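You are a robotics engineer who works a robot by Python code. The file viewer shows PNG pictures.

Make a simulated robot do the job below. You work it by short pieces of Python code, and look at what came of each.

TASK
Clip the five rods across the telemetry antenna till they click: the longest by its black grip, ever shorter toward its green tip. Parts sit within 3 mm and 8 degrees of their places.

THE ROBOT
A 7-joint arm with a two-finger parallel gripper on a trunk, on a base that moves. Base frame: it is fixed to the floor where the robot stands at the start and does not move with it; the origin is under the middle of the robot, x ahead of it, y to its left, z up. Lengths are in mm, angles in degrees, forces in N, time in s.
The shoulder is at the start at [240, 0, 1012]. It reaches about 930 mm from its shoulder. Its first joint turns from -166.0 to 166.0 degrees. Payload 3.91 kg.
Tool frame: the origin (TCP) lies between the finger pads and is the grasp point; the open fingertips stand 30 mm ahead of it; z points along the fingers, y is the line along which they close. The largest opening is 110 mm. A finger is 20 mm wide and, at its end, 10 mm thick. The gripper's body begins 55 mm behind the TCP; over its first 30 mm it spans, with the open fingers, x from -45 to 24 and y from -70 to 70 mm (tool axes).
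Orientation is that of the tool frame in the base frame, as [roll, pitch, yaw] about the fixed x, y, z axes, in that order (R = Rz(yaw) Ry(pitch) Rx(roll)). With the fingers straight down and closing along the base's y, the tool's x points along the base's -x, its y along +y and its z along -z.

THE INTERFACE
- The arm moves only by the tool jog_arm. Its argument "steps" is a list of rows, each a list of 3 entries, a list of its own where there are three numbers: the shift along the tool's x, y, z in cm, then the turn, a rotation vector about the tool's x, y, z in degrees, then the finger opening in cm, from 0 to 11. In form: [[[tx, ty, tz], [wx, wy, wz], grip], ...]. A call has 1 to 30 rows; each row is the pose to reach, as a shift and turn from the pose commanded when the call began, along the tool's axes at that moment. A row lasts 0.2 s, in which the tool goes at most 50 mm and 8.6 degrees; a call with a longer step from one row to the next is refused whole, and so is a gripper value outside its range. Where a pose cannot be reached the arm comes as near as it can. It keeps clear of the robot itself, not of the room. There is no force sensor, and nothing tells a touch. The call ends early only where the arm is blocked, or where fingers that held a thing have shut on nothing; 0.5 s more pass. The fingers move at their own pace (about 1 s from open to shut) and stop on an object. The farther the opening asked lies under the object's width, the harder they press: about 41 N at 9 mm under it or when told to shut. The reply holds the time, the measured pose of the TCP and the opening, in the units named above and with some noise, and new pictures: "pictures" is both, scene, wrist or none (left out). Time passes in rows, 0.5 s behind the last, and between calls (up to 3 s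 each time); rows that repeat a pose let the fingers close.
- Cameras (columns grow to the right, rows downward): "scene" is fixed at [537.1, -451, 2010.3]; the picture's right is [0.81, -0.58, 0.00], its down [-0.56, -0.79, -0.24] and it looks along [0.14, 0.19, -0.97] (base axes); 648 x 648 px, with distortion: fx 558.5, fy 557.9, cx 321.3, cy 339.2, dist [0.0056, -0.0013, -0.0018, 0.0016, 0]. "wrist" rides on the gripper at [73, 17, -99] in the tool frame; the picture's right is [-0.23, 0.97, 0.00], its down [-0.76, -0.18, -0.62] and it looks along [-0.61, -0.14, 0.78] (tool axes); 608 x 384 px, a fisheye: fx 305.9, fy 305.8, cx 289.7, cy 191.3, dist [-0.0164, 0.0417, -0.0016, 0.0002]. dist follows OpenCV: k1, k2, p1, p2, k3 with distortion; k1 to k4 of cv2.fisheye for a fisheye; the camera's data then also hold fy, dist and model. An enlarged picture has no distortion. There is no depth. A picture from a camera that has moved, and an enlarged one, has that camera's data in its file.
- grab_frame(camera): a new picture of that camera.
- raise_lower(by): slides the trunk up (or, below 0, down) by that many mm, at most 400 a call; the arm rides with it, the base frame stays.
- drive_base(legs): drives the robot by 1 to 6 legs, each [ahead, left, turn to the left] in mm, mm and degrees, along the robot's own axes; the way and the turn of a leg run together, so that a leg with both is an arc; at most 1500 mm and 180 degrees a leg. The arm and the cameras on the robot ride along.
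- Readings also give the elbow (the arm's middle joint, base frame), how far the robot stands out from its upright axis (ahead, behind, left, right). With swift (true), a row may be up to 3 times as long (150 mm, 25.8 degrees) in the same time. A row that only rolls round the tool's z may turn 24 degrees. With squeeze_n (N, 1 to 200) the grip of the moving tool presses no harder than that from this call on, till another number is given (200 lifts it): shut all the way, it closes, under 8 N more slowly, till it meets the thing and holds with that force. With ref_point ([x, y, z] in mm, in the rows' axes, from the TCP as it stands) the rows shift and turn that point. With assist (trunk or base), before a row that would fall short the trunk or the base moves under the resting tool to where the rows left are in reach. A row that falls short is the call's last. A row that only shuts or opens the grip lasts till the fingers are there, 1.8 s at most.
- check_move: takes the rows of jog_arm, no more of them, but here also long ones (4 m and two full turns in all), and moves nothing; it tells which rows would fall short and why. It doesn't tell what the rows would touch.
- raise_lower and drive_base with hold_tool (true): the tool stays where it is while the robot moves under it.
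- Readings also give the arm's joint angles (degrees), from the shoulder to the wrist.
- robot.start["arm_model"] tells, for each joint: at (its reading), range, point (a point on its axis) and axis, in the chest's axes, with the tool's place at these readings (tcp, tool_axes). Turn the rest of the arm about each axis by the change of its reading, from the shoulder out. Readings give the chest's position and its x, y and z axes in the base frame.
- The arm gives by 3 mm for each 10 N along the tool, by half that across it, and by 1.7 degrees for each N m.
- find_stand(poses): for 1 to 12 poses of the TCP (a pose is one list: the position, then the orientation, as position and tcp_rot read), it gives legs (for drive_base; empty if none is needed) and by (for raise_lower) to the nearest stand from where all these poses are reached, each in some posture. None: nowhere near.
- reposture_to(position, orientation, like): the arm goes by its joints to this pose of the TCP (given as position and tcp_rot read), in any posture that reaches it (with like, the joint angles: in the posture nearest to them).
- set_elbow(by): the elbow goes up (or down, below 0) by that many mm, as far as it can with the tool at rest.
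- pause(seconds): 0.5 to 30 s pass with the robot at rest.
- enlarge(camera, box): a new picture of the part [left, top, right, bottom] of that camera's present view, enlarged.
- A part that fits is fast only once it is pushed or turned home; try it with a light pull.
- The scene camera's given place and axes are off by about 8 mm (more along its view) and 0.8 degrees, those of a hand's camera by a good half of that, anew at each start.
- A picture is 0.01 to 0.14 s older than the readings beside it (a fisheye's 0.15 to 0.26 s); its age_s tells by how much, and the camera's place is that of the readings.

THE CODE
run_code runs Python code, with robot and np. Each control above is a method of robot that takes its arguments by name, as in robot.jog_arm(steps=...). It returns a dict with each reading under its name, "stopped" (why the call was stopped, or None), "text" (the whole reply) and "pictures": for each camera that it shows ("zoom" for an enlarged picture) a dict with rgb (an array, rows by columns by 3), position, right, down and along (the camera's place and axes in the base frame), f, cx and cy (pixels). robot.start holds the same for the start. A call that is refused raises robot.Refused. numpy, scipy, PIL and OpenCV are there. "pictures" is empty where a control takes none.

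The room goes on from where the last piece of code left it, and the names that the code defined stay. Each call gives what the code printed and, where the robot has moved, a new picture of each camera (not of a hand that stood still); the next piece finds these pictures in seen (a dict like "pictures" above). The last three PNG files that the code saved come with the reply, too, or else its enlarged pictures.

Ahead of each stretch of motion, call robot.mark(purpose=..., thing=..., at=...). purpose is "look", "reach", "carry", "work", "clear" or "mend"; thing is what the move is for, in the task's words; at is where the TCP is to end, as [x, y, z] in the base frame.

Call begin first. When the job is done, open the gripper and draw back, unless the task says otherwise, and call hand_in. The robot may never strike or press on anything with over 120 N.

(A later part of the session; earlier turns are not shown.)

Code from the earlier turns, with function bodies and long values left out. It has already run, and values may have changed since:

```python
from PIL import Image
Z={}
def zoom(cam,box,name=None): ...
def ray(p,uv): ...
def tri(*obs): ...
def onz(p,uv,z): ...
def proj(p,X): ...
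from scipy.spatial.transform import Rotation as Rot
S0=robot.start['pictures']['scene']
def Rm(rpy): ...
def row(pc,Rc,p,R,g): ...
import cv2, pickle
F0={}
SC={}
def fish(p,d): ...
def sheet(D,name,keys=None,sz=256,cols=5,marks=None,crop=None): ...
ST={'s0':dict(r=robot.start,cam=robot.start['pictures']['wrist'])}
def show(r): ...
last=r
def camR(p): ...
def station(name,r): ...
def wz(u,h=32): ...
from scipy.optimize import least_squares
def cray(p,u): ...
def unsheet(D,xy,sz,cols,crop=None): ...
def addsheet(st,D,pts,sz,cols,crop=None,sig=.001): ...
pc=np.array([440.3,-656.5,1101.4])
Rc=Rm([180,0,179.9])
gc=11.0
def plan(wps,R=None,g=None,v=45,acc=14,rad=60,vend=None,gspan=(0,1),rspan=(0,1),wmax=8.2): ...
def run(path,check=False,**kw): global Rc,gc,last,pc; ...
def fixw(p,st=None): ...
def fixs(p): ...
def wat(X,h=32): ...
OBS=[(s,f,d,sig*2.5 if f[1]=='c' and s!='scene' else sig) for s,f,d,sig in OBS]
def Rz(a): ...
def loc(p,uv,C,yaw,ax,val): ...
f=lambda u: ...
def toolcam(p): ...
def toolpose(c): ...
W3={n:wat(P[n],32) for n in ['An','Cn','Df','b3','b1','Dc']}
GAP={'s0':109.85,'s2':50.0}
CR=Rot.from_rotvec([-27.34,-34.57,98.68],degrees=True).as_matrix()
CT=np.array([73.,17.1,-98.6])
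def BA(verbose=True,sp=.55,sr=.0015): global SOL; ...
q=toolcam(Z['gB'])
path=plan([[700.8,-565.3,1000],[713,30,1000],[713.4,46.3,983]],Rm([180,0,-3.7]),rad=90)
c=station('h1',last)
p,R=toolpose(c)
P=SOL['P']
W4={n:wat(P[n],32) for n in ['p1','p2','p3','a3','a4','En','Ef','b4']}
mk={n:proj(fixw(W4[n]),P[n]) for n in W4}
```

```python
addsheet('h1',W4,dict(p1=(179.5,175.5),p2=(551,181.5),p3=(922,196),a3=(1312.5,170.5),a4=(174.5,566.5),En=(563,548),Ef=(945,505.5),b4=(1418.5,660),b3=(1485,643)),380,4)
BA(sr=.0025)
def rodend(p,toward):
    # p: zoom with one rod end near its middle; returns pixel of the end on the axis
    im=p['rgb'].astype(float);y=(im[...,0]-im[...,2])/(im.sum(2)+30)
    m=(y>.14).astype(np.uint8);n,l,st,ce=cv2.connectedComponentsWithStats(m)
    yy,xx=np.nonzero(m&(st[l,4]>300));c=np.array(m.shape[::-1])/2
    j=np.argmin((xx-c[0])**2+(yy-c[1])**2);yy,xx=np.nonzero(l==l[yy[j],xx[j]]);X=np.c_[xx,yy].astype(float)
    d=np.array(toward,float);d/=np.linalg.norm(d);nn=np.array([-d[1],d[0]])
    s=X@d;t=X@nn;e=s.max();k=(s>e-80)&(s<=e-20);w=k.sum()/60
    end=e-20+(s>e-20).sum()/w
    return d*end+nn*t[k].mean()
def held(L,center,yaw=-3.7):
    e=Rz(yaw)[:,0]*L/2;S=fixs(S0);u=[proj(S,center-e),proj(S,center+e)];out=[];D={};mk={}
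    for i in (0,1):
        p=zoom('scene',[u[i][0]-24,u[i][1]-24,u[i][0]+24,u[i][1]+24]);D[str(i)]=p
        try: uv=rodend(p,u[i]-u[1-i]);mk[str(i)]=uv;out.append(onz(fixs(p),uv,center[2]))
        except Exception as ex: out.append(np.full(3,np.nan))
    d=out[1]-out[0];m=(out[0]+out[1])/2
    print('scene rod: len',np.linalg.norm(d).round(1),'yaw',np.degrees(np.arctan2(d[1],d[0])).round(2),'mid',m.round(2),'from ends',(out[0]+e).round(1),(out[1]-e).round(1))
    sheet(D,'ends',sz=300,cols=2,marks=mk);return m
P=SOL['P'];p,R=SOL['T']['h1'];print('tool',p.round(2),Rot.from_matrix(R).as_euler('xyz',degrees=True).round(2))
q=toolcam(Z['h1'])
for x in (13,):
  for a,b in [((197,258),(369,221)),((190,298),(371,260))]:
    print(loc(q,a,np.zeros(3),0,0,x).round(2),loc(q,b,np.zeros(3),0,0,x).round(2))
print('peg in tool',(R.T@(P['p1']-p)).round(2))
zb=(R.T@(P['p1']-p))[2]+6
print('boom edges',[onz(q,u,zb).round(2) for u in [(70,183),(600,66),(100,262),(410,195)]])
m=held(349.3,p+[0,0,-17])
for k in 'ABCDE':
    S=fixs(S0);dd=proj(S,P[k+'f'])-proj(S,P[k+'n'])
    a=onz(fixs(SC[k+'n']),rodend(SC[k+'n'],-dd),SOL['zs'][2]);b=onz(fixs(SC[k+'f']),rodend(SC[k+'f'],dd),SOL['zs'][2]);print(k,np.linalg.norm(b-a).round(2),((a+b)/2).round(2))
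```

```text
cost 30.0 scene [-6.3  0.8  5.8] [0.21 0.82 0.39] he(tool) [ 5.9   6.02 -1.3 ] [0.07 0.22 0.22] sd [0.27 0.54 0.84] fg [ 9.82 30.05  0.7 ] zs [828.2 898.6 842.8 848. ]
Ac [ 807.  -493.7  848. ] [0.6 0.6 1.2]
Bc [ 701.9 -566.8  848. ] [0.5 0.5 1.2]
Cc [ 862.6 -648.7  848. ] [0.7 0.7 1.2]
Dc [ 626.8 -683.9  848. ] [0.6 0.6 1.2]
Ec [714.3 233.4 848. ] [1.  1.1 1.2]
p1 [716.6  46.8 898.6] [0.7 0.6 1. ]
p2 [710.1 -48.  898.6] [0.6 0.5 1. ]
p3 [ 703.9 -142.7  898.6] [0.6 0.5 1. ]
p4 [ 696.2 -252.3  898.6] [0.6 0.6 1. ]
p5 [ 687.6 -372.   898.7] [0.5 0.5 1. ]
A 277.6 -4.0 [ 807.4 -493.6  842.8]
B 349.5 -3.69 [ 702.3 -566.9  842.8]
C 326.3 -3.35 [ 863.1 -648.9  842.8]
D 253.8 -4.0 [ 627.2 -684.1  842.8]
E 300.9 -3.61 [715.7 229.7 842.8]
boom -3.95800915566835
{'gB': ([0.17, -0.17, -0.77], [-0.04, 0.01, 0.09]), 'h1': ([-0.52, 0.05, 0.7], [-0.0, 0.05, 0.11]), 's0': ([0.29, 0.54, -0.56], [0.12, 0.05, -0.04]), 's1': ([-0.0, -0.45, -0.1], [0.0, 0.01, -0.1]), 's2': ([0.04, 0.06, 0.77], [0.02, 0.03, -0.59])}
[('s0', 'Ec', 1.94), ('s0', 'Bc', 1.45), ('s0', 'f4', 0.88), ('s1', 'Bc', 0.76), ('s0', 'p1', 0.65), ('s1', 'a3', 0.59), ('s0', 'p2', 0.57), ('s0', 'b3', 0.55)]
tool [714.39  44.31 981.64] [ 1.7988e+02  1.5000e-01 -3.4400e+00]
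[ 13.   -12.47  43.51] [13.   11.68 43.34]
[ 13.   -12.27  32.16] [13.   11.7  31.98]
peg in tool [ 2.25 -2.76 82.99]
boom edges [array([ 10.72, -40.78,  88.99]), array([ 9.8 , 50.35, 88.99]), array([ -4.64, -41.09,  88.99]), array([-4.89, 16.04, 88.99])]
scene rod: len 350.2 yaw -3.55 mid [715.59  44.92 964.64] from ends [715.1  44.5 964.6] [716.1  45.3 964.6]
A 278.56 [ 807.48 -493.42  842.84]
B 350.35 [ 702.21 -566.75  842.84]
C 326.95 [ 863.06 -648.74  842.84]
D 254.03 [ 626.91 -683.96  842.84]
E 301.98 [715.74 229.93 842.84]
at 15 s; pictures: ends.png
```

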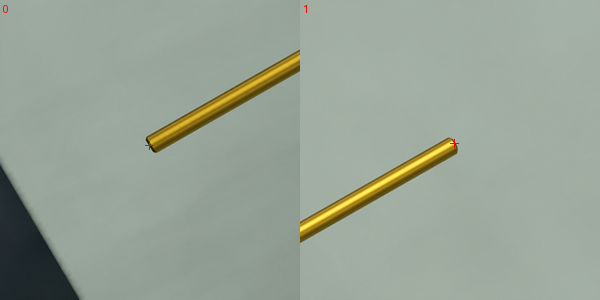

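```python
def where(name):
    c=station(name,last);p,R=toolpose(c);p=(p+np.array(last['position']))/2;R=Rot.from_matrix([R,Rm(last['tcp_rot'])]).mean().as_matrix()
    print('tool',p.round(2),Rot.from_matrix(R).as_euler('xyz',degrees=True).round(2),'minus cmd',(p-pc).round(2));return p,R
path=plan([[714.9,48.4,965],[714.9,48.4,941]],Rm([180,0,-4.1]),v=16,acc=8,rad=10,rspan=(0,.6))
run(path);p,R=where('l1')
m=held(350,p+[0,0,-17],-3.95);print('peg',SOL['P']['p1'])
zoom('wrist',[215,80,345,210],'l1');u=proj(fixs(S0),SOL['P']['p1']);zoom('scene',[u[0]-25,u[1]-30,u[0]+25,u[1]+20],'sl1');
```

```text
5 rows; cmd [714.9  48.4 941. ]
{'stopped': None, 'time_s': 15.9, 'position': [715.3, 48.6, 940.5], 'tcp_rot': [180.0, 0.1, -4.0], 'finger_gap': 23.5, 'joint angles': [-89.2, 101.0, 79.5, 99.9, 77.2, 98.3, -8.7], 'elbow': [359.6, 92.0, 1086.1], 'robot x, y, heading': [80.8, -257.2, -0.0], 'chest position': [222.0, -258.7, 1011.3]}
l1 cam in tool [ 74.09  16.86 -97.83] [-27.34 -34.42  98.78]
tool [715.92  48.59 940.04] [ 1.7994e+02  6.0000e-02 -4.0200e+00] minus cmd [ 1.02  0.19 -0.96]
scene rod: len 350.0 yaw -4.03 mid [716.43  47.4  923.04] from ends [716.4  47.7 923. ] [716.4  47.1 923. ]
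peg [716.56949878  46.77183254 898.6474208 ]
l1 (608, 608, 3) {'position': array([ 788.2,   26.6, 1038.2]), 'right': array([-2.946e-01, -9.557e-01,  8.000e-04]), 'down': array([-0.7474,  0.2309,  0.6229]), 'along': array([-0.5955,  0.1829, -0.7822]), 'f': 1340.8, 'cx': 350.8, 'cy': 523.3, 'age_s': 0.194}
sl1 (648, 648, 3) {'position': array([ 537.1, -451. , 2010.3]), 'right': array([ 0.8141, -0.5808,  0.    ]), 'down': array([-0.5644, -0.7911, -0.2358]), 'along': array([ 0.137 ,  0.192 , -0.9718]), 'f': 7240.4, 'cx': 1261.3, 'cy': 1765.1, 'age_s': 0.098}
at 16 s; pictures: scene, wrist, ends.png, l1.png, sl1.png
```

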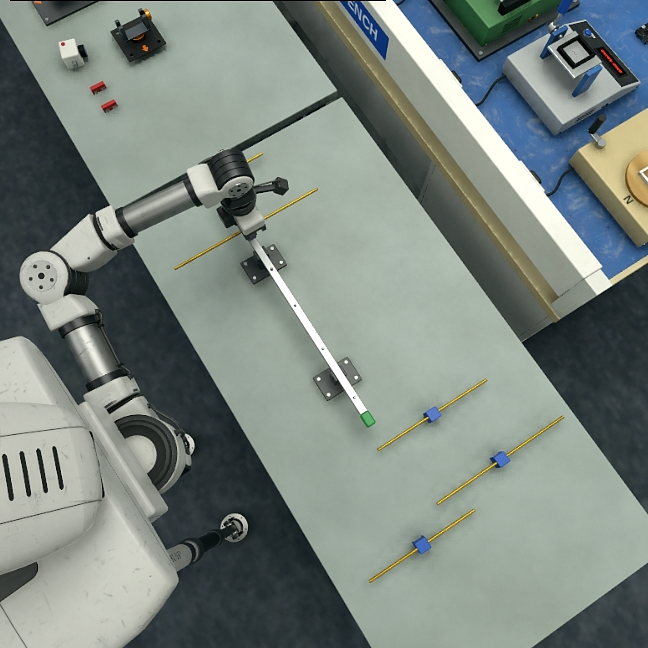

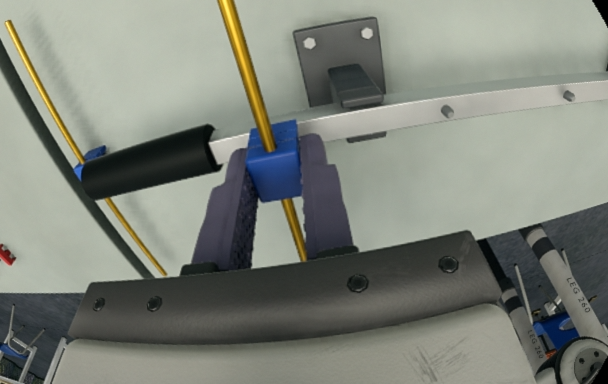

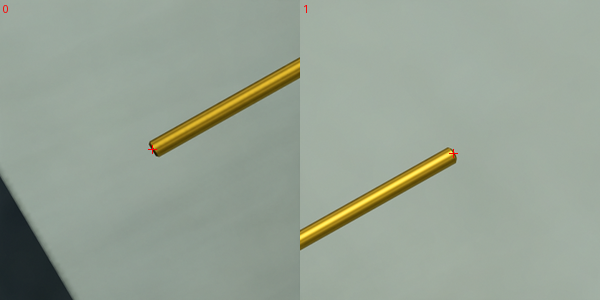

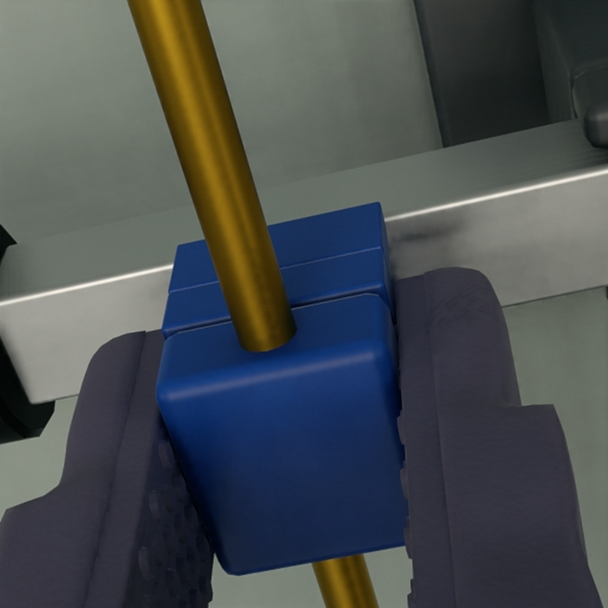

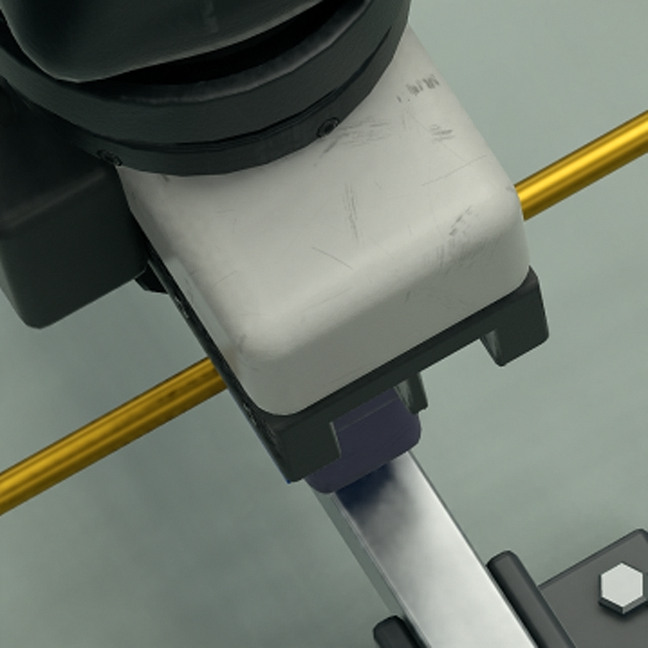

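```python
P=SOL['P']
W5={n:wat(P[n],32) for n in ['p2','p3','a3','a4']}
mk={n:proj(fixw(W5[n]),P[n]) for n in W5}
sheet(W5,'w5',sz=380,cols=4,marks=mk)
q=toolcam(Z['l1']);zb=p[2]-892.65
print(zb,'boom edges',[onz(q,u,zb).round(2) for u in [(10,301),(600,173),(33,404),(600,287)]])
```

```text
47.38973026539509 boom edges [array([  8.72, -35.98,  47.39]), array([ 8.77, 37.12, 47.39]), array([ -6.24, -38.85,  47.39]), array([-6.09, 35.42, 47.39])]
at 16 s; pictures: w5.png
```

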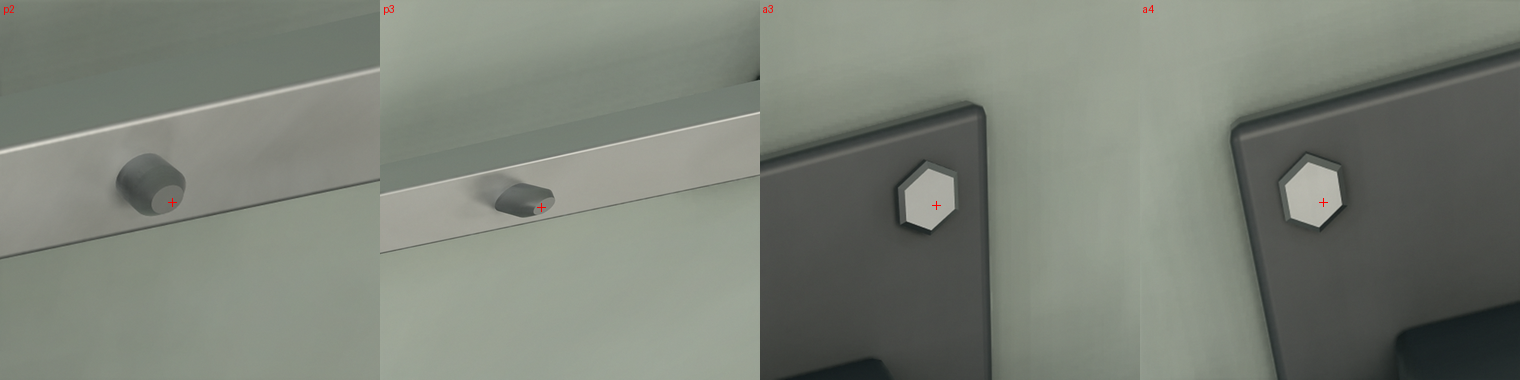

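```python
addsheet('l1',W5,dict(p2=(167,199.5),p3=(544,206),a3=(930,200),a4=(1313.5,195)),380,4)
BA(sr=.0025)
P=SOL['P'];p,R=SOL['T']['l1'];print('tool',p.round(2),Rot.from_matrix(R).as_euler('xyz',degrees=True).round(2))
print('peg in tool',(R.T@(P['p1']-p)).round(2));zb=(R.T@(P['p1']-p))[2]+6
q=toolcam(Z['l1'])
print(zb,'boom edges',[onz(q,u,zb).round(2) for u in [(10,301),(600,173),(33,404),(600,287)]])
for a,b in [((178,246),(380,202)),((169,293),(382,248))]:
    print(loc(q,a,np.zeros(3),0,0,13).round(2),loc(q,b,np.zeros(3),0,0,13).round(2))
pg_,Rg_=SOL['T']['gB'];print(Rg_.T@(SOL['P']['Bc']-pg_))
m=held(350,p+[0,0,-17],-3.95)
```

```text
cost 32.7 scene [-7.2 -0.7  6.3] [0.31 0.81 0.4 ] he(tool) [ 5.99  6.08 -1.39] [0.06 0.2  0.22] sd [0.26 0.53 0.83] fg [ 9.83 30.05  0.73] zs [828.4 899.  843.  848.2]
Ac [ 807.1 -493.6  848.2] [0.6 0.6 1.2]
Bc [ 702.  -566.8  848.2] [0.5 0.5 1.2]
Cc [ 862.7 -648.7  848.2] [0.7 0.7 1.2]
Dc [ 626.8 -683.9  848.2] [0.6 0.6 1.2]
Ec [714.6 234.3 848.2] [0.8 1.  1.2]
p1 [716.8  47.3 899. ] [0.6 0.5 1. ]
p2 [710.3 -47.6 899. ] [0.5 0.4 1. ]
p3 [ 704.  -142.5  899. ] [0.5 0.5 1. ]
p4 [ 696.3 -252.1  899. ] [0.5 0.5 1. ]
p5 [ 687.7 -372.   899. ] [0.4 0.5 1. ]
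A 277.8 -4.01 [ 807.5 -493.5  843. ]
B 349.6 -3.7 [ 702.4 -566.8  843. ]
C 326.5 -3.36 [ 863.2 -648.9  843. ]
D 253.8 -4.01 [ 627.2 -684.1  843. ]
E 301.4 -3.59 [716.  230.6 843. ]
boom -3.9678635415071426
{'gB': ([0.19, -0.11, -0.7], [-0.04, 0.01, 0.07]), 'h1': ([-0.32, 0.5, 1.18], [0.01, 0.01, 0.1]), 'l1': ([-0.15, -0.55, -0.49], [0.04, 0.02, -0.0]), 's0': ([0.23, 0.53, -0.44], [0.16, 0.03, -0.02]), 's1': ([0.01, -0.45, -0.06], [0.03, -0.0, -0.1]), 's2': ([0.05, 0.09, 0.86], [0.03, 0.02, -0.6])}
[('s0', 'Ec', 2.01), ('s0', 'Bc', 1.47), ('s0', 'f4', 0.87), ('s1', 'Bc', 0.77), ('s1', 'a3', 0.63), ('s0', 'p1', 0.62), ('s0', 'p2', 0.57), ('s0', 'b3', 0.56)]
tool [715.78  48.05 939.55] [ 1.7997e+02  8.0000e-02 -4.0200e+00]
peg in tool [ 1.12  0.69 40.56]
46.56418752344046 boom edges [array([  9.13, -35.68,  46.56]), array([ 9.18, 37.07, 46.56]), array([ -5.76, -38.54,  46.56]), array([-5.61, 35.38, 46.56])]
[ 13.   -12.46  43.3 ] [13.   11.78 43.28]
[ 13.   -12.35  31.97] [13.   11.76 31.86]
[ 0.60743827  0.49688026 11.45094369]
scene rod: len 350.6 yaw -4.02 mid [716.8   48.23 922.55] from ends [716.5  48.5 922.5] [717.1  48.  922.5]
at 16 s; pictures: ends.png
```

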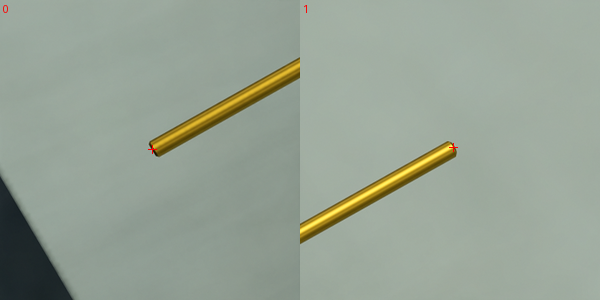

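```python
robot.mark(purpose='work',thing='the longest rod',at=[716,47.3,925])
def line(xy,zs,g=None): return [(np.array([xy[0],xy[1],z],float),Rc,gc if g is None else g) for z in zs]
run(line([715.2,47.5],[938,934,930,926,922,918]));p,R=where('pr1')
m=held(350,p+[0,0,-17],-3.95);print('peg',SOL['P']['p1'])
zoom('wrist',[215,80,345,210],'pr1');u=proj(fixs(S0),SOL['P']['p1']);zoom('scene',[u[0]-25,u[1]-30,u[0]+25,u[1]+20],'sl1');
```

```text
6 rows; cmd [715.2  47.5 918. ]
{'stopped': None, 'time_s': 17.4, 'position': [714.7, 46.1, 924.7], 'tcp_rot': [-179.9, 0.0, -4.0], 'finger_gap': 23.5, 'joint angles': [-89.2, 99.8, 80.9, 100.9, 78.6, 97.0, -9.2], 'elbow': [362.7, 93.9, 1075.2], 'robot x, y, heading': [80.8, -257.1, -0.0], 'chest position': [219.9, -259.3, 1011.6]}
pr1 cam in tool [ 73.15  15.26 -98.93] [-27.4  -34.43  98.71]
tool [714.86  46.88 924.82] [-1.7996e+02 -2.0000e-02 -3.9900e+00] minus cmd [-0.34 -0.62  6.82]
scene rod: len 350.4 yaw -3.92 mid [717.02  46.71 907.82] from ends [716.8  46.6 907.8] [717.2  46.8 907.8]
peg [716.78484087  47.2660612  898.98072337]
pr1 (608, 608, 3) {'position': array([ 786.6,   25.6, 1023.6]), 'right': array([-0.2934, -0.956 , -0.0011]), 'down': array([-0.7483,  0.229 ,  0.6226]), 'along': array([-0.5949,  0.1835, -0.7825]), 'f': 1340.8, 'cx': 350.8, 'cy': 523.3, 'age_s': 0.192}
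sl1 (648, 648, 3) {'position': array([ 537.1, -451. , 2010.3]), 'right': array([ 0.8141, -0.5808,  0.    ]), 'down': array([-0.5644, -0.7911, -0.2358]), 'along': array([ 0.137 ,  0.192 , -0.9718]), 'f': 7240.4, 'cx': 1261.3, 'cy': 1765.1, 'age_s': 0.096}
at 17 s; pictures: scene, wrist, ends.png, pr1.png, sl1.png
```

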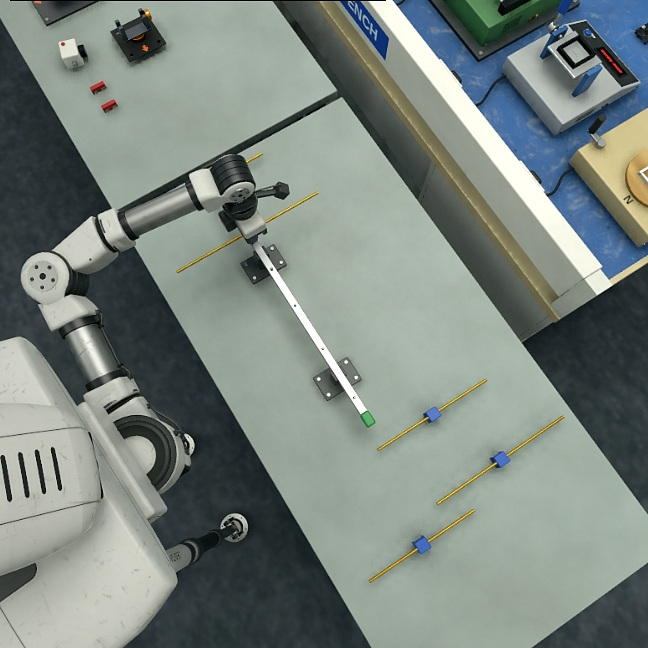

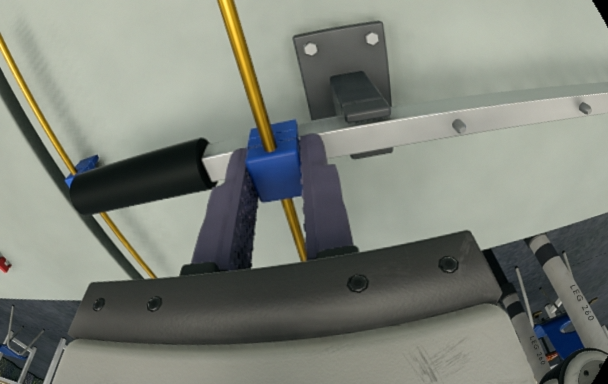

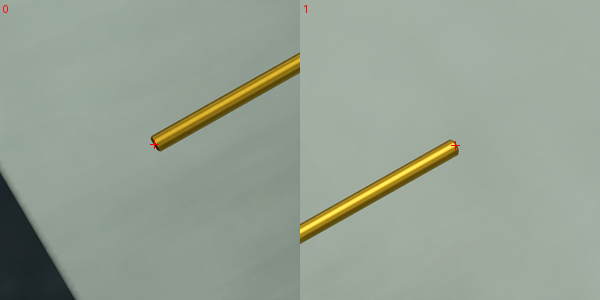

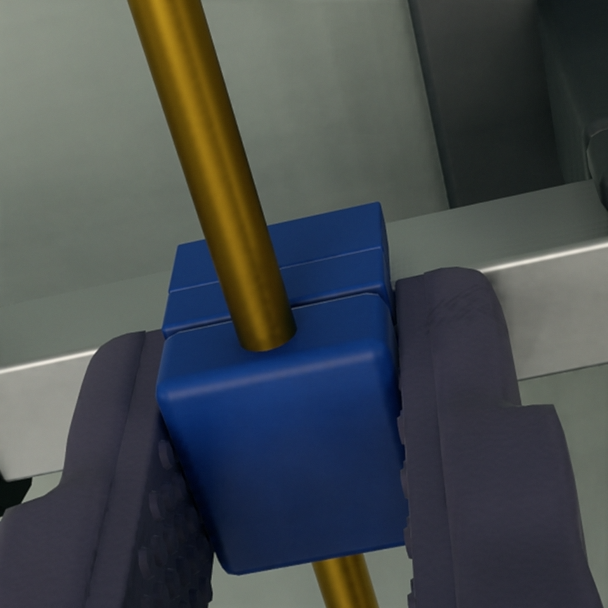

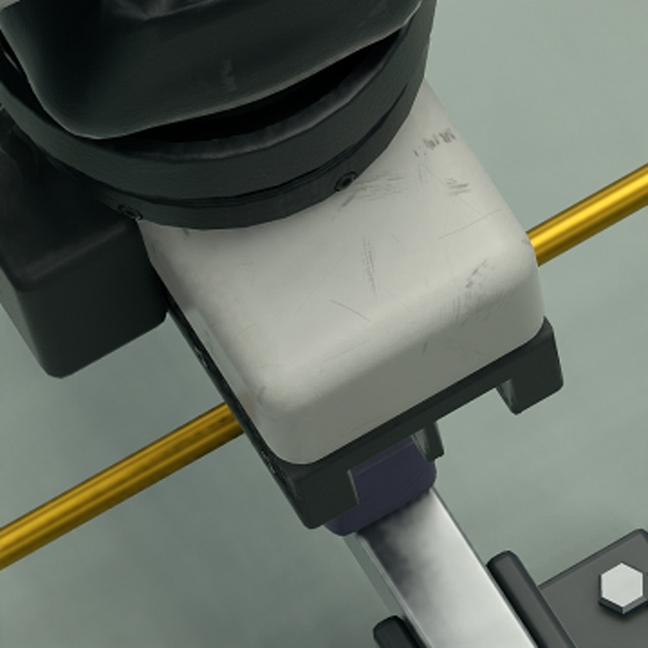

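```python
def boomedge(p):
    g=p['rgb'].astype(float).sum(2);out=[]
    for x0,y0,y1 in [(40,280,410),(570,160,290)]:
        col=cv2.GaussianBlur(g,(0,0),1)[y0:y1,x0];hp=col-cv2.GaussianBlur(col[:,None],(0,0),4)[:,0];j=np.argmax(hp[1:-1])+1
        y=y0+j+.5*(hp[j-1]-hp[j+1])/(hp[j-1]-2*hp[j]+hp[j+1])
        out.append((round(y,1),round(loc(toolcam(p),(x0,y),np.zeros(3),0,0,8.3)[2],2)))
    return out
print(boomedge(Z['l1']),boomedge(Z['pr1']))
run(line([715.2,47.5],[924,929.3]));p,R=where('pu1')
zoom('wrist',[215,80,345,210],'pu1');print(boomedge(Z['pu1']))
```

```text
[(np.float64(294.8), np.float64(48.23)), (np.float64(179.0), np.float64(48.55))] [(np.float64(362.9), np.float64(31.01)), (np.float64(251.9), np.float64(31.08))]
2 rows; cmd [715.2  47.5 929.3]
{'stopped': None, 'time_s': 18.2, 'position': [716.6, 46.1, 928.2], 'tcp_rot': [179.9, 0.3, -4.0], 'finger_gap': 23.5, 'joint angles': [-89.1, 100.3, 80.6, 100.6, 78.1, 97.4, -9.2], 'elbow': [362.8, 93.8, 1082.4], 'robot x, y, heading': [80.8, -257.3, -0.0], 'chest position': [221.0, -258.2, 1011.3]}
pu1 cam in tool [ 73.11  16.58 -98.56] [-27.26 -34.55  98.59]
tool [716.71  46.35 928.15] [179.93   0.27  -3.96] minus cmd [ 1.51 -1.15 -1.15]
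pu1 (608, 608, 3) {'position': array([ 788.9,   24.6, 1026.4]), 'right': array([-2.924e-01, -9.563e-01,  2.000e-04]), 'down': array([-0.7455,  0.2281,  0.6262]), 'along': array([-0.5989,  0.183 , -0.7796]), 'f': 1340.8, 'cx': 350.8, 'cy': 523.3, 'age_s': 0.19}
[(np.float64(356.3), np.float64(32.56)), (np.float64(244.9), np.float64(32.63))]
at 18 s; pictures: scene, wrist, pu1.png
```

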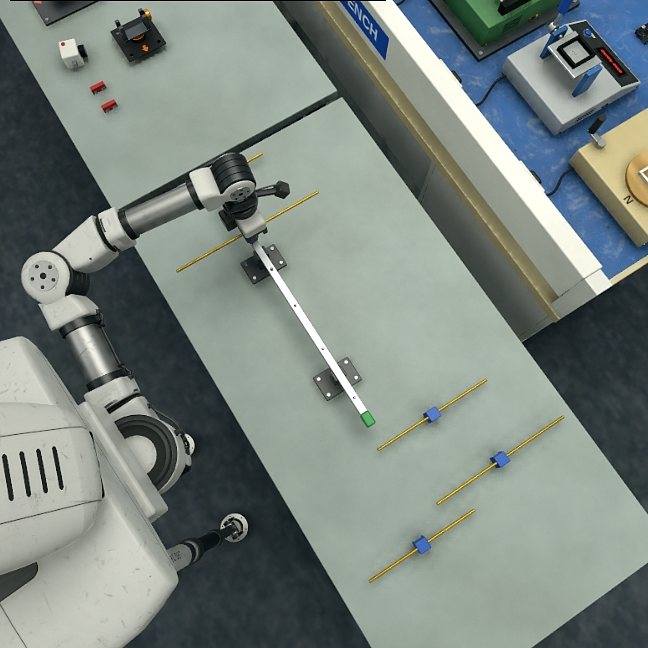

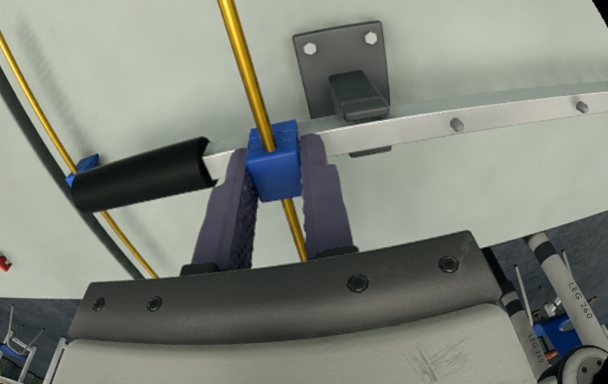

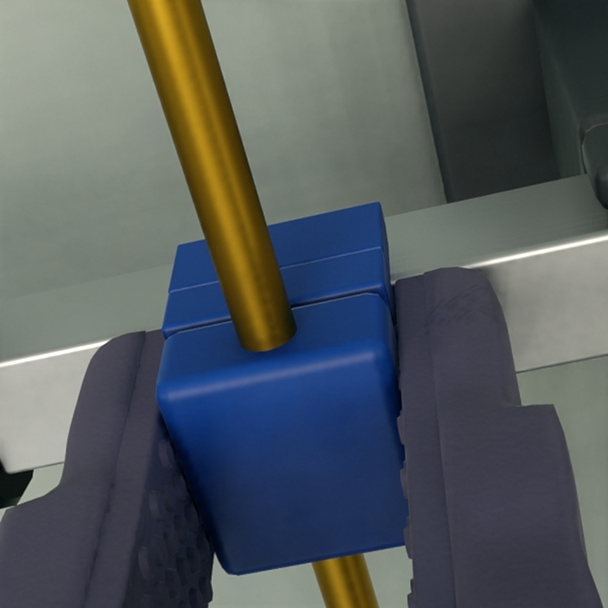

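```python
m=held(350,np.array([716.7,46.4,907.82]),-3.95)
q=toolcam(Z['pr1'])
for n,pts in [('pr1',[(570,251.9),(560,372),(500,200)]),('pu1',[(570,244.9),(560,365),(500,194)])]:
    print([loc(q,u,np.zeros(3),0,0,x).round(2) for u,x in zip(pts,(8.1,-7.1,8.5))])
```

```text
scene rod: len 351.2 yaw -4.02 mid [717.72  47.84 907.82] from ends [717.1  48.1 907.8] [718.3  47.6 907.8]
[array([ 8.1 , 31.45, 31.46]), array([-7.1 , 28.4 , 31.93]), array([ 8.5 , 25.27, 46.59])]
[array([ 8.1 , 31.66, 33.01]), array([-7.1 , 28.59, 33.39]), array([ 8.5 , 25.41, 48.15])]
at 18 s; pictures: ends.png
```

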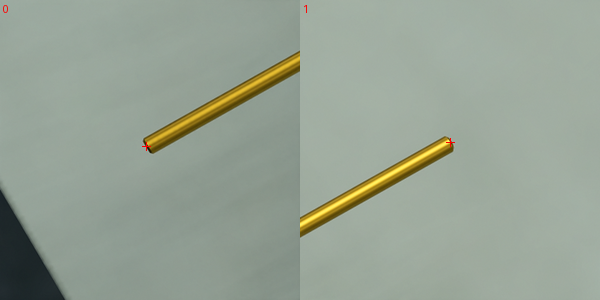

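```python
robot.mark(purpose='work',thing='the longest rod',at=[716,47.3,925])
def probe(name,L=350,peg='p1'):
    p,R=where(name);z=zoom('wrist',[215,80,345,210]);Z[name]=z;Image.fromarray(z['rgb']).save(name+'.png')
    print('boom z in tool',[float(b[1]) for b in boomedge(z)]);X=SOL['P'][peg];m=held(L,np.array([X[0],X[1],907.8]),-3.95);return p
run(line([715.2,47.5],[933]));p=probe('u1')
if p[2]-pc[2]>-2.5:
    run(line([715.2,47.7],[938,941]));p=probe('u2')
```

```text
1 rows; cmd [715.2  47.5 933. ]
{'stopped': None, 'time_s': 19.0, 'position': [715.9, 46.0, 933.1], 'tcp_rot': [180.0, 0.1, -4.1], 'finger_gap': 23.5, 'joint angles': [-89.3, 100.6, 80.1, 100.6, 77.6, 97.7, -9.2], 'elbow': [361.7, 94.6, 1083.5], 'robot x, y, heading': [80.9, -257.2, -0.0], 'chest position': [221.1, -258.2, 1011.5]}
u1 cam in tool [ 73.12  16.8  -98.73] [-27.34 -34.44  98.74]
tool [716.03  46.06 933.1 ] [ 1.7995e+02  6.0000e-02 -4.1100e+00] minus cmd [ 0.83 -1.44  0.1 ]
boom z in tool [39.62, 39.95]
scene rod: len 353.2 yaw -4.02 mid [718.36  49.27 907.8 ] from ends [716.8  49.6 907.8] [719.9  48.9 907.8]
2 rows; cmd [715.2  47.7 941. ]
{'stopped': None, 'time_s': 19.6, 'position': [717.1, 47.7, 940.2], 'tcp_rot': [180.0, 0.1, -4.1], 'finger_gap': 23.5, 'joint angles': [-89.0, 101.0, 79.7, 99.9, 77.1, 98.1, -8.9], 'elbow': [364.6, 92.9, 1086.6], 'robot x, y, heading': [80.8, -257.2, -0.0], 'chest position': [221.0, -258.2, 1011.5]}
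u2 cam in tool [ 72.7   17.94 -99.13] [-27.39 -34.48  98.62]
tool [716.91  47.19 940.44] [ 1.7997e+02  9.0000e-02 -4.0600e+00] minus cmd [ 1.71 -0.51 -0.56]
boom z in tool [42.74, 43.04]
scene rod: len 355.1 yaw -4.02 mid [720.69  53.05 907.8 ] from ends [718.2  53.5 907.8] [723.2  52.7 907.8]
at 20 s; pictures: scene, wrist, u1.png, u2.png, ends.png
```

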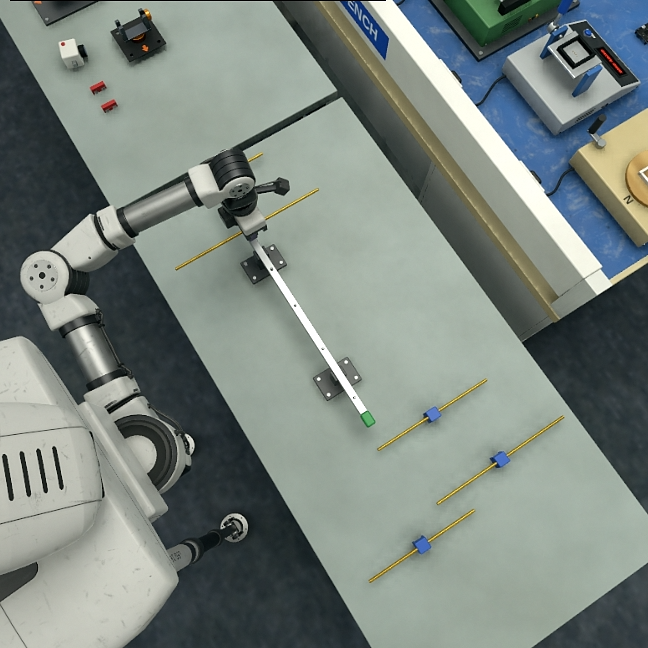

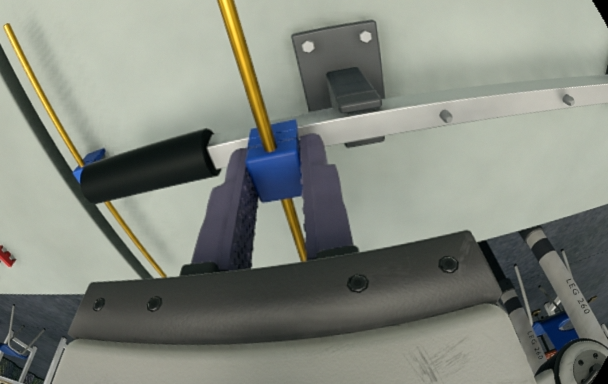

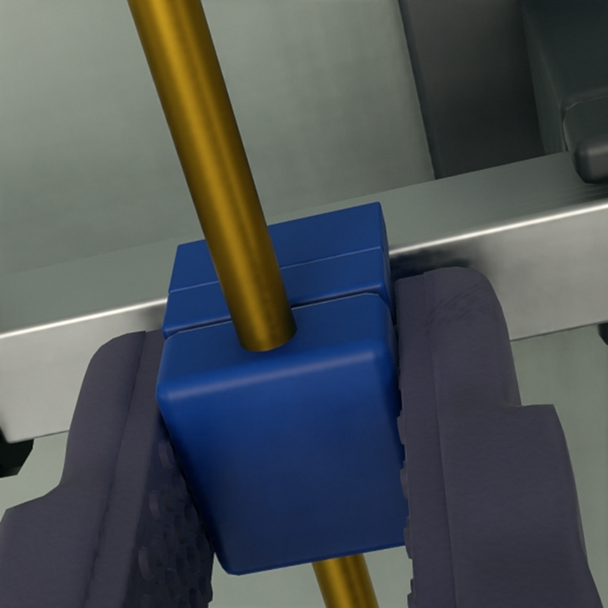

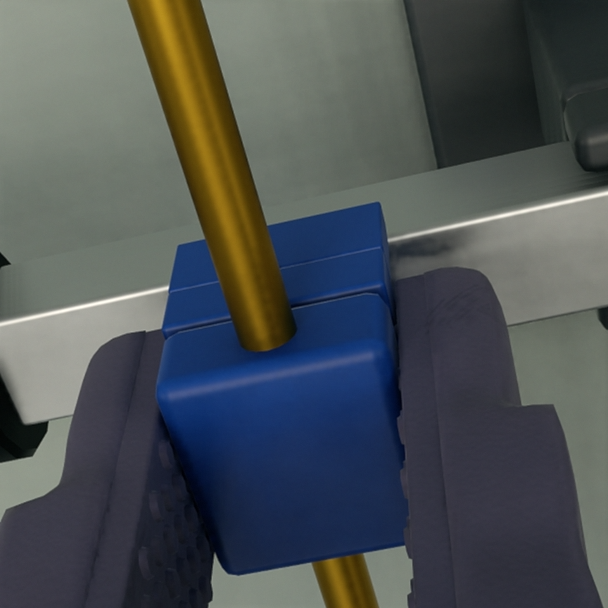

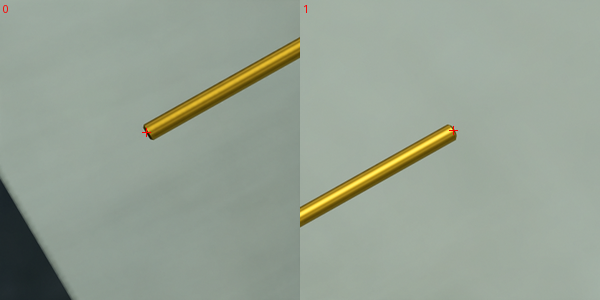

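```python
run(line([714.0,48.1],[940,937,933,929,925,921]));p=probe('q1')
if p[2]<928:
    run(line([714.3,48.1],[916,912]));p=probe('q2')
```

```text
6 rows; cmd [714.   48.1 921. ]
{'stopped': None, 'time_s': 21.1, 'position': [715.0, 47.4, 924.6], 'tcp_rot': [179.9, -0.2, -3.9], 'finger_gap': 23.3, 'joint angles': [-89.4, 99.9, 80.9, 101.1, 78.5, 96.8, -9.3], 'elbow': [357.2, 93.4, 1080.1], 'robot x, y, heading': [80.9, -257.2, -0.0], 'chest position': [220.6, -258.3, 1011.8]}
q1 cam in tool [ 72.69  17.59 -97.82] [-27.45 -34.61  98.72]
tool [714.76  47.15 924.26] [ 1.7987e+02 -1.5000e-01 -3.9200e+00] minus cmd [ 0.76 -0.95  3.26]
boom z in tool [31.31, 31.31]
scene rod: len 350.4 yaw -3.86 mid [716.88  46.65 907.8 ] from ends [716.6  46.4 907.8] [717.1  46.9 907.8]
2 rows; cmd [714.3  48.1 912. ]
{'stopped': None, 'time_s': 21.8, 'position': [714.9, 47.4, 924.6], 'tcp_rot': [-180.0, -0.2, -3.9], 'finger_gap': 23.3, 'joint angles': [-89.4, 99.8, 81.0, 100.9, 78.6, 96.7, -9.1], 'elbow': [357.2, 93.4, 1080.1], 'robot x, y, heading': [80.8, -257.3, -0.0], 'chest position': [219.8, -259.2, 1011.5]}
q2 cam in tool [ 72.59  17.33 -97.95] [-27.43 -34.44  98.78]
tool [714.7   47.19 924.24] [179.92  -0.21  -3.92] minus cmd [ 0.4  -0.91 12.24]
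boom z in tool [31.35, 31.3]
scene rod: len 350.5 yaw -3.81 mid [716.89  46.62 907.8 ] from ends [716.6  46.2 907.8] [717.2  47.  907.8]
at 22 s; pictures: scene, wrist, q1.png, q2.png, ends.png
```

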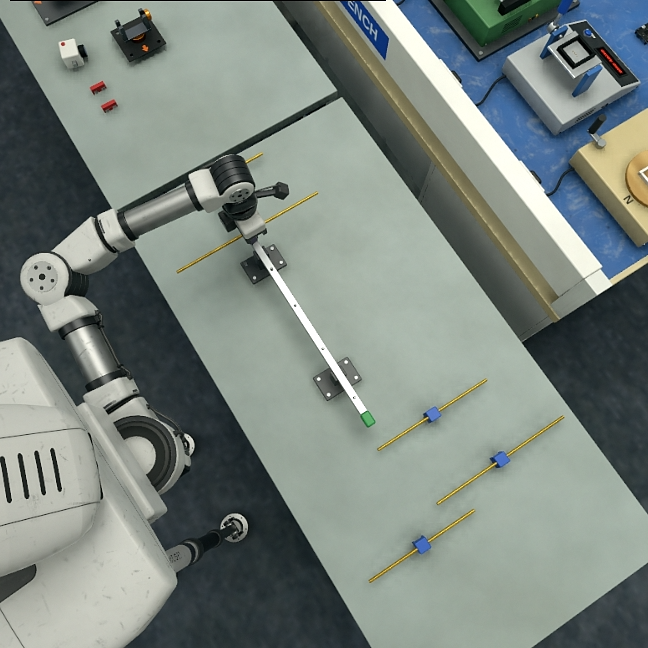

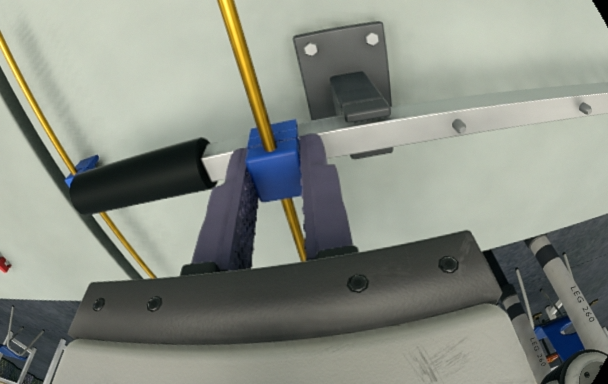

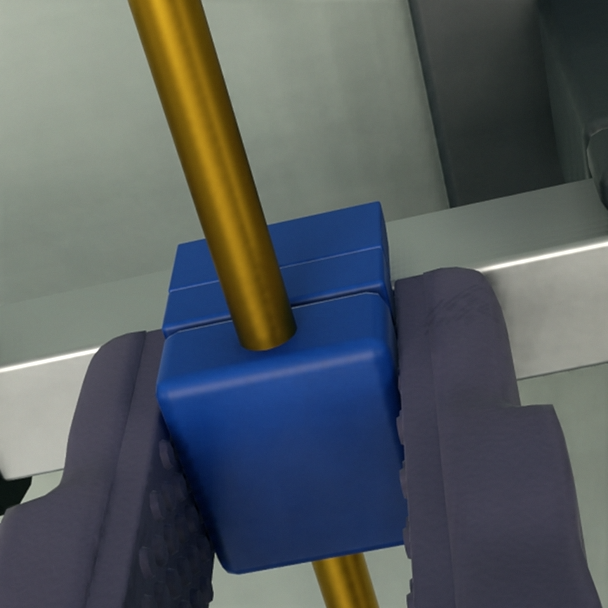

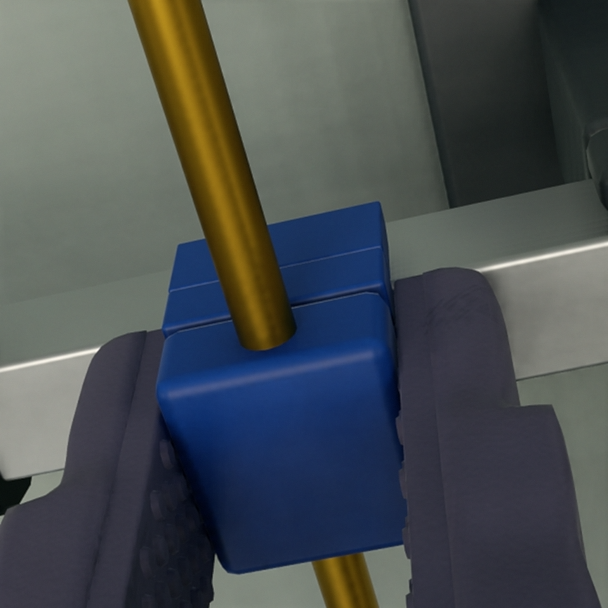

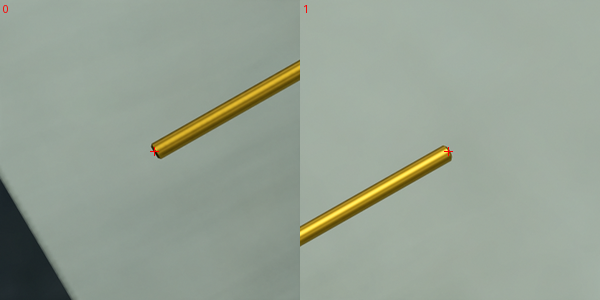

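```python
run(line([714.3,48.1],[920,925,928.5]));p=probe('pu2')
```

```text
3 rows; cmd [714.3  48.1 928.5]
{'stopped': None, 'time_s': 22.7, 'position': [715.1, 47.2, 927.8], 'tcp_rot': [179.9, -0.1, -4.0], 'finger_gap': 23.3, 'joint angles': [-89.5, 100.2, 80.6, 100.8, 78.0, 97.1, -9.0], 'elbow': [360.1, 96.2, 1077.1], 'robot x, y, heading': [80.8, -257.2, -0.0], 'chest position': [221.4, -258.8, 1012.7]}
pu2 cam in tool [ 72.83  17.04 -98.14] [-27.44 -34.66  98.69]
tool [714.92  47.25 927.65] [ 1.799e+02 -4.000e-02 -4.010e+00] minus cmd [ 0.62 -0.85 -0.85]
boom z in tool [33.45, 33.75]
scene rod: len 351.1 yaw -3.97 mid [716.91  48.29 907.8 ] from ends [716.4  48.4 907.8] [717.5  48.2 907.8]
at 23 s; pictures: scene, wrist, pu2.png, ends.png
```

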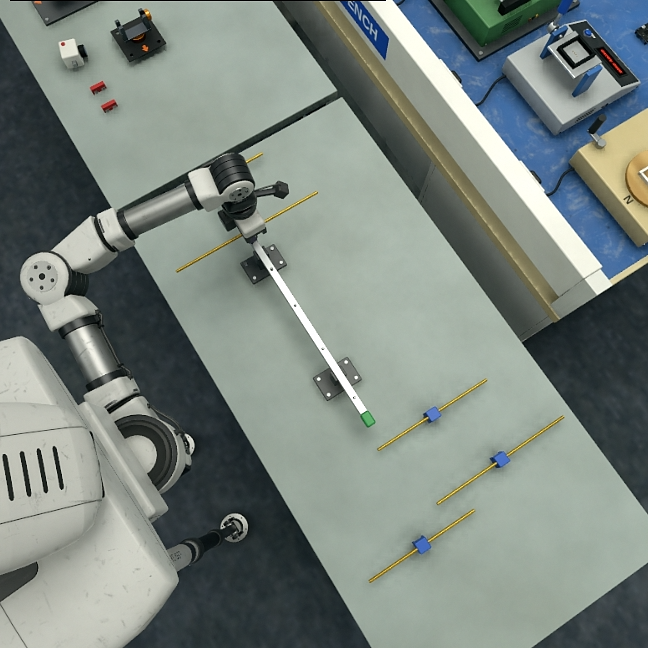

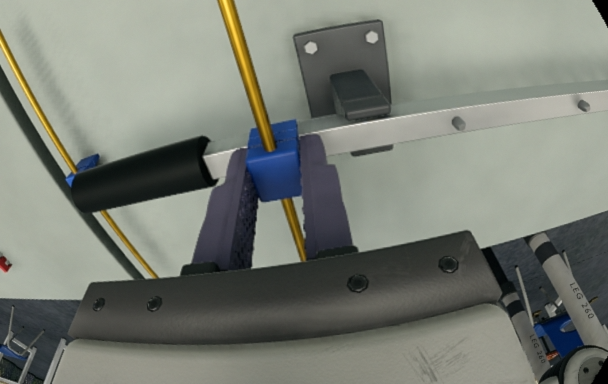

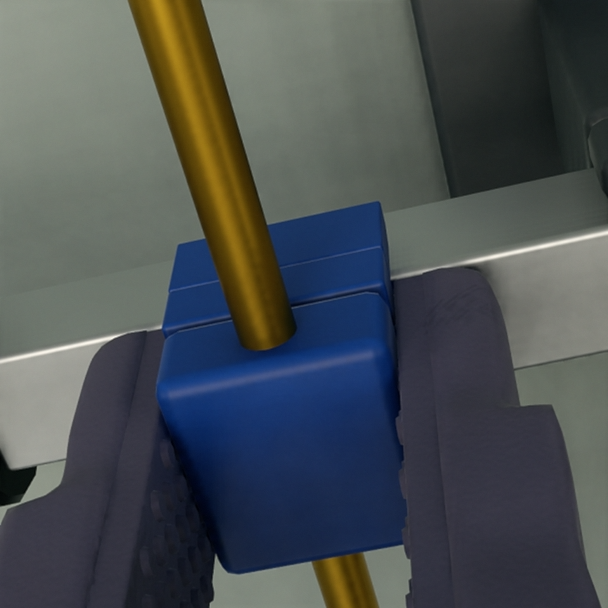

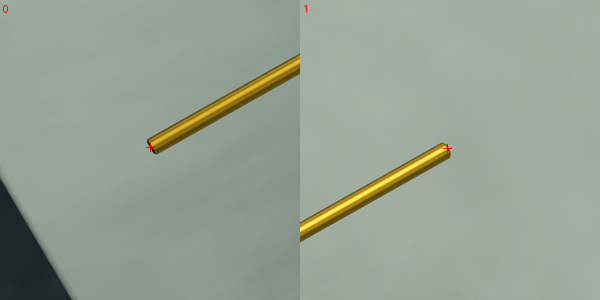

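```python
def shift(a,b,box):
    x0,y0,x1,y1=box;A=Z[a]['rgb'][y0:y1,x0:x1].astype(np.float32).sum(2);B=Z[b]['rgb'][y0:y1,x0:x1].astype(np.float32).sum(2)
    w=np.eye(2,3,dtype=np.float32);_,w=cv2.findTransformECC(A,B,w,cv2.MOTION_TRANSLATION,(3,100,1e-6),None,3);return w[:,2].round(2)
for n in ['pr1','pu1','u1','u2','q1','q2','pu2']:
    print(n,'clip',shift('l1',n,(185,250,375,400)),'fingerL',shift('l1',n,(120,480,200,600)),'fingerR',shift('l1',n,(420,400,530,600)))
q=toolcam(Z['q2'])
print('far top edge',[loc(q,u,np.zeros(3),0,0,-11.6).round(2) for u in [(240,574),(395,547)]])
zoom('wrist',[275,95,339,159],'cl1');zoom('wrist',[205,110,269,174],'cl2');zoom('wrist',[50,135,114,199],'cl3');
```

```text
pr1 clip [-0.03 -0.31] fingerL [-0.31  0.3 ] fingerR [ 0.34 -0.33]
pu1 clip [ 0.   -0.23] fingerL [-0.03 -0.01] fingerR [ 0.02 -0.02]
u1 clip [ 0.09 -0.31] fingerL [0.06 0.02] fingerR [ 0.05 -0.  ]
u2 clip [ 0.1  -0.26] fingerL [ 0.04 -0.  ] fingerR [ 0.01 -0.01]
q1 clip [ 0.06 -1.01] fingerL [0.39 0.07] fingerR [-0.71  0.06]
q2 clip [-0.07 -1.14] fingerL [1.08 0.01] fingerR [-1.31  0.06]
pu2 clip [ 0.01 -1.19] fingerL [ 1.47 -0.24] fingerR [-1.34 -0.01]
far top edge [array([-11.6 ,  -9.98,  11.56]), array([-11.6 ,   7.36,  11.36])]
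cl1 (608, 608, 3) {'position': array([ 786.4,   25.3, 1026.1]), 'right': array([-2.943e-01, -9.557e-01,  4.000e-04]), 'down': array([-0.7474,  0.2304,  0.6231]), 'along': array([-0.5956,  0.183 , -0.7822]), 'f': 2268.1, 'cx': 169.0, 'cy': 797.8, 'age_s': 0.183}
cl2 (608, 608, 3) {'position': array([ 786.4,   25.3, 1026.1]), 'right': array([-2.943e-01, -9.557e-01,  4.000e-04]), 'down': array([-0.7474,  0.2304,  0.6231]), 'along': array([-0.5956,  0.183 , -0.7822]), 'f': 2268.1, 'cx': 711.7, 'cy': 685.8, 'age_s': 0.183}
cl3 (608, 608, 3) {'position': array([ 786.4,   25.3, 1026.1]), 'right': array([-2.943e-01, -9.557e-01,  4.000e-04]), 'down': array([-0.7474,  0.2304,  0.6231]), 'along': array([-0.5956,  0.183 , -0.7822]), 'f': 1716.1, 'cx': 1719.6, 'cy': 478.6, 'age_s': 0.183}
at 23 s; pictures: cl1.png, cl2.png, cl3.png
```

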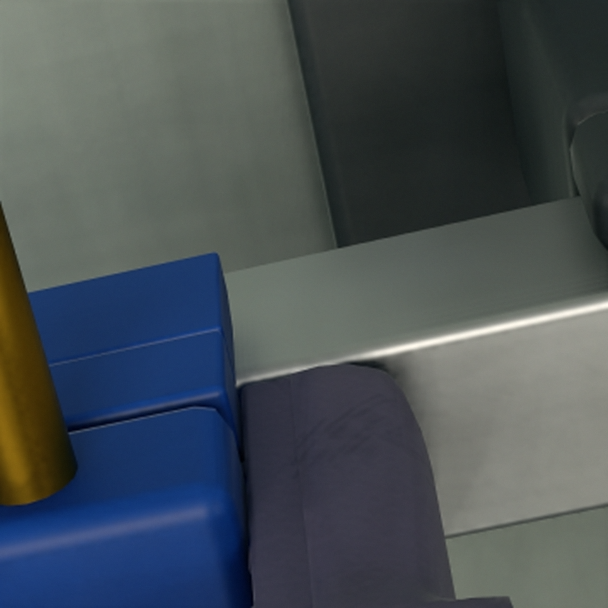

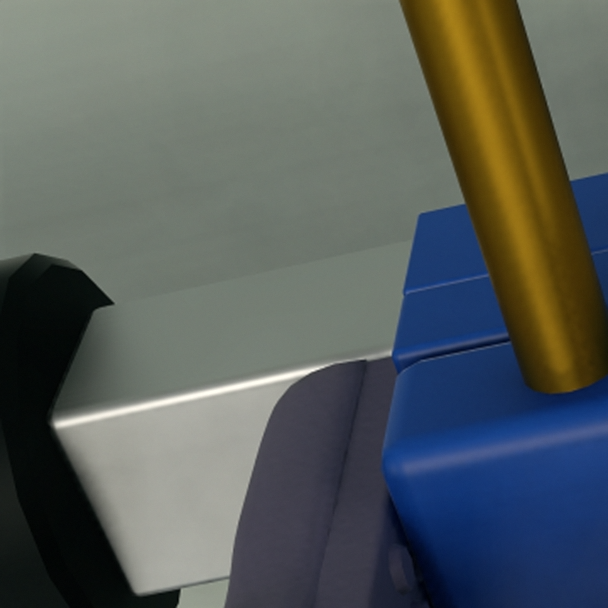

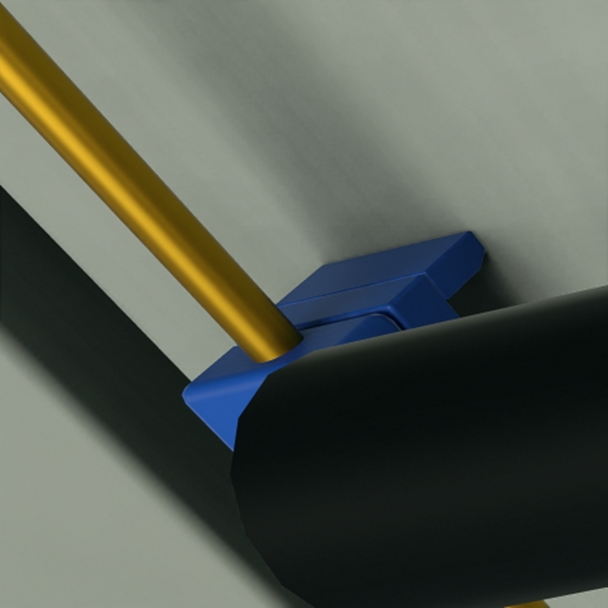

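```python
robot.mark(purpose='mend',thing='the longest rod',at=[716,47.3,929.5])
run(line([714.3,48.1],[925])+line([714.3,48.1],[925],3.0)+line([714.8,48.1],[930],3.0));p=probe('rg0')
```

```text
3 rows; cmd [714.8  48.1 930. ]
{'stopped': None, 'time_s': 24.1, 'position': [714.9, 47.6, 928.9], 'tcp_rot': [180.0, -0.2, -4.0], 'finger_gap': 30.2, 'joint angles': [-89.5, 100.4, 80.5, 100.8, 77.9, 97.2, -9.0], 'elbow': [364.4, 91.9, 1082.8], 'robot x, y, heading': [80.8, -257.2, -0.0], 'chest position': [221.2, -258.8, 1013.0]}
rg0 cam in tool [ 73.42  18.55 -99.24] [-27.47 -34.54  98.84]
tool [715.01  46.82 929.24] [ 1.7993e+02 -1.7000e-01 -4.0600e+00] minus cmd [ 0.21 -1.28 -0.76]
boom z in tool [36.2, 36.31]
scene rod: len 350.7 yaw -3.9 mid [716.74  47.39 907.8 ] from ends [716.4  47.3 907.8] [717.1  47.5 907.8]
at 24 s; pictures: scene, wrist, rg0.png, ends.png
```

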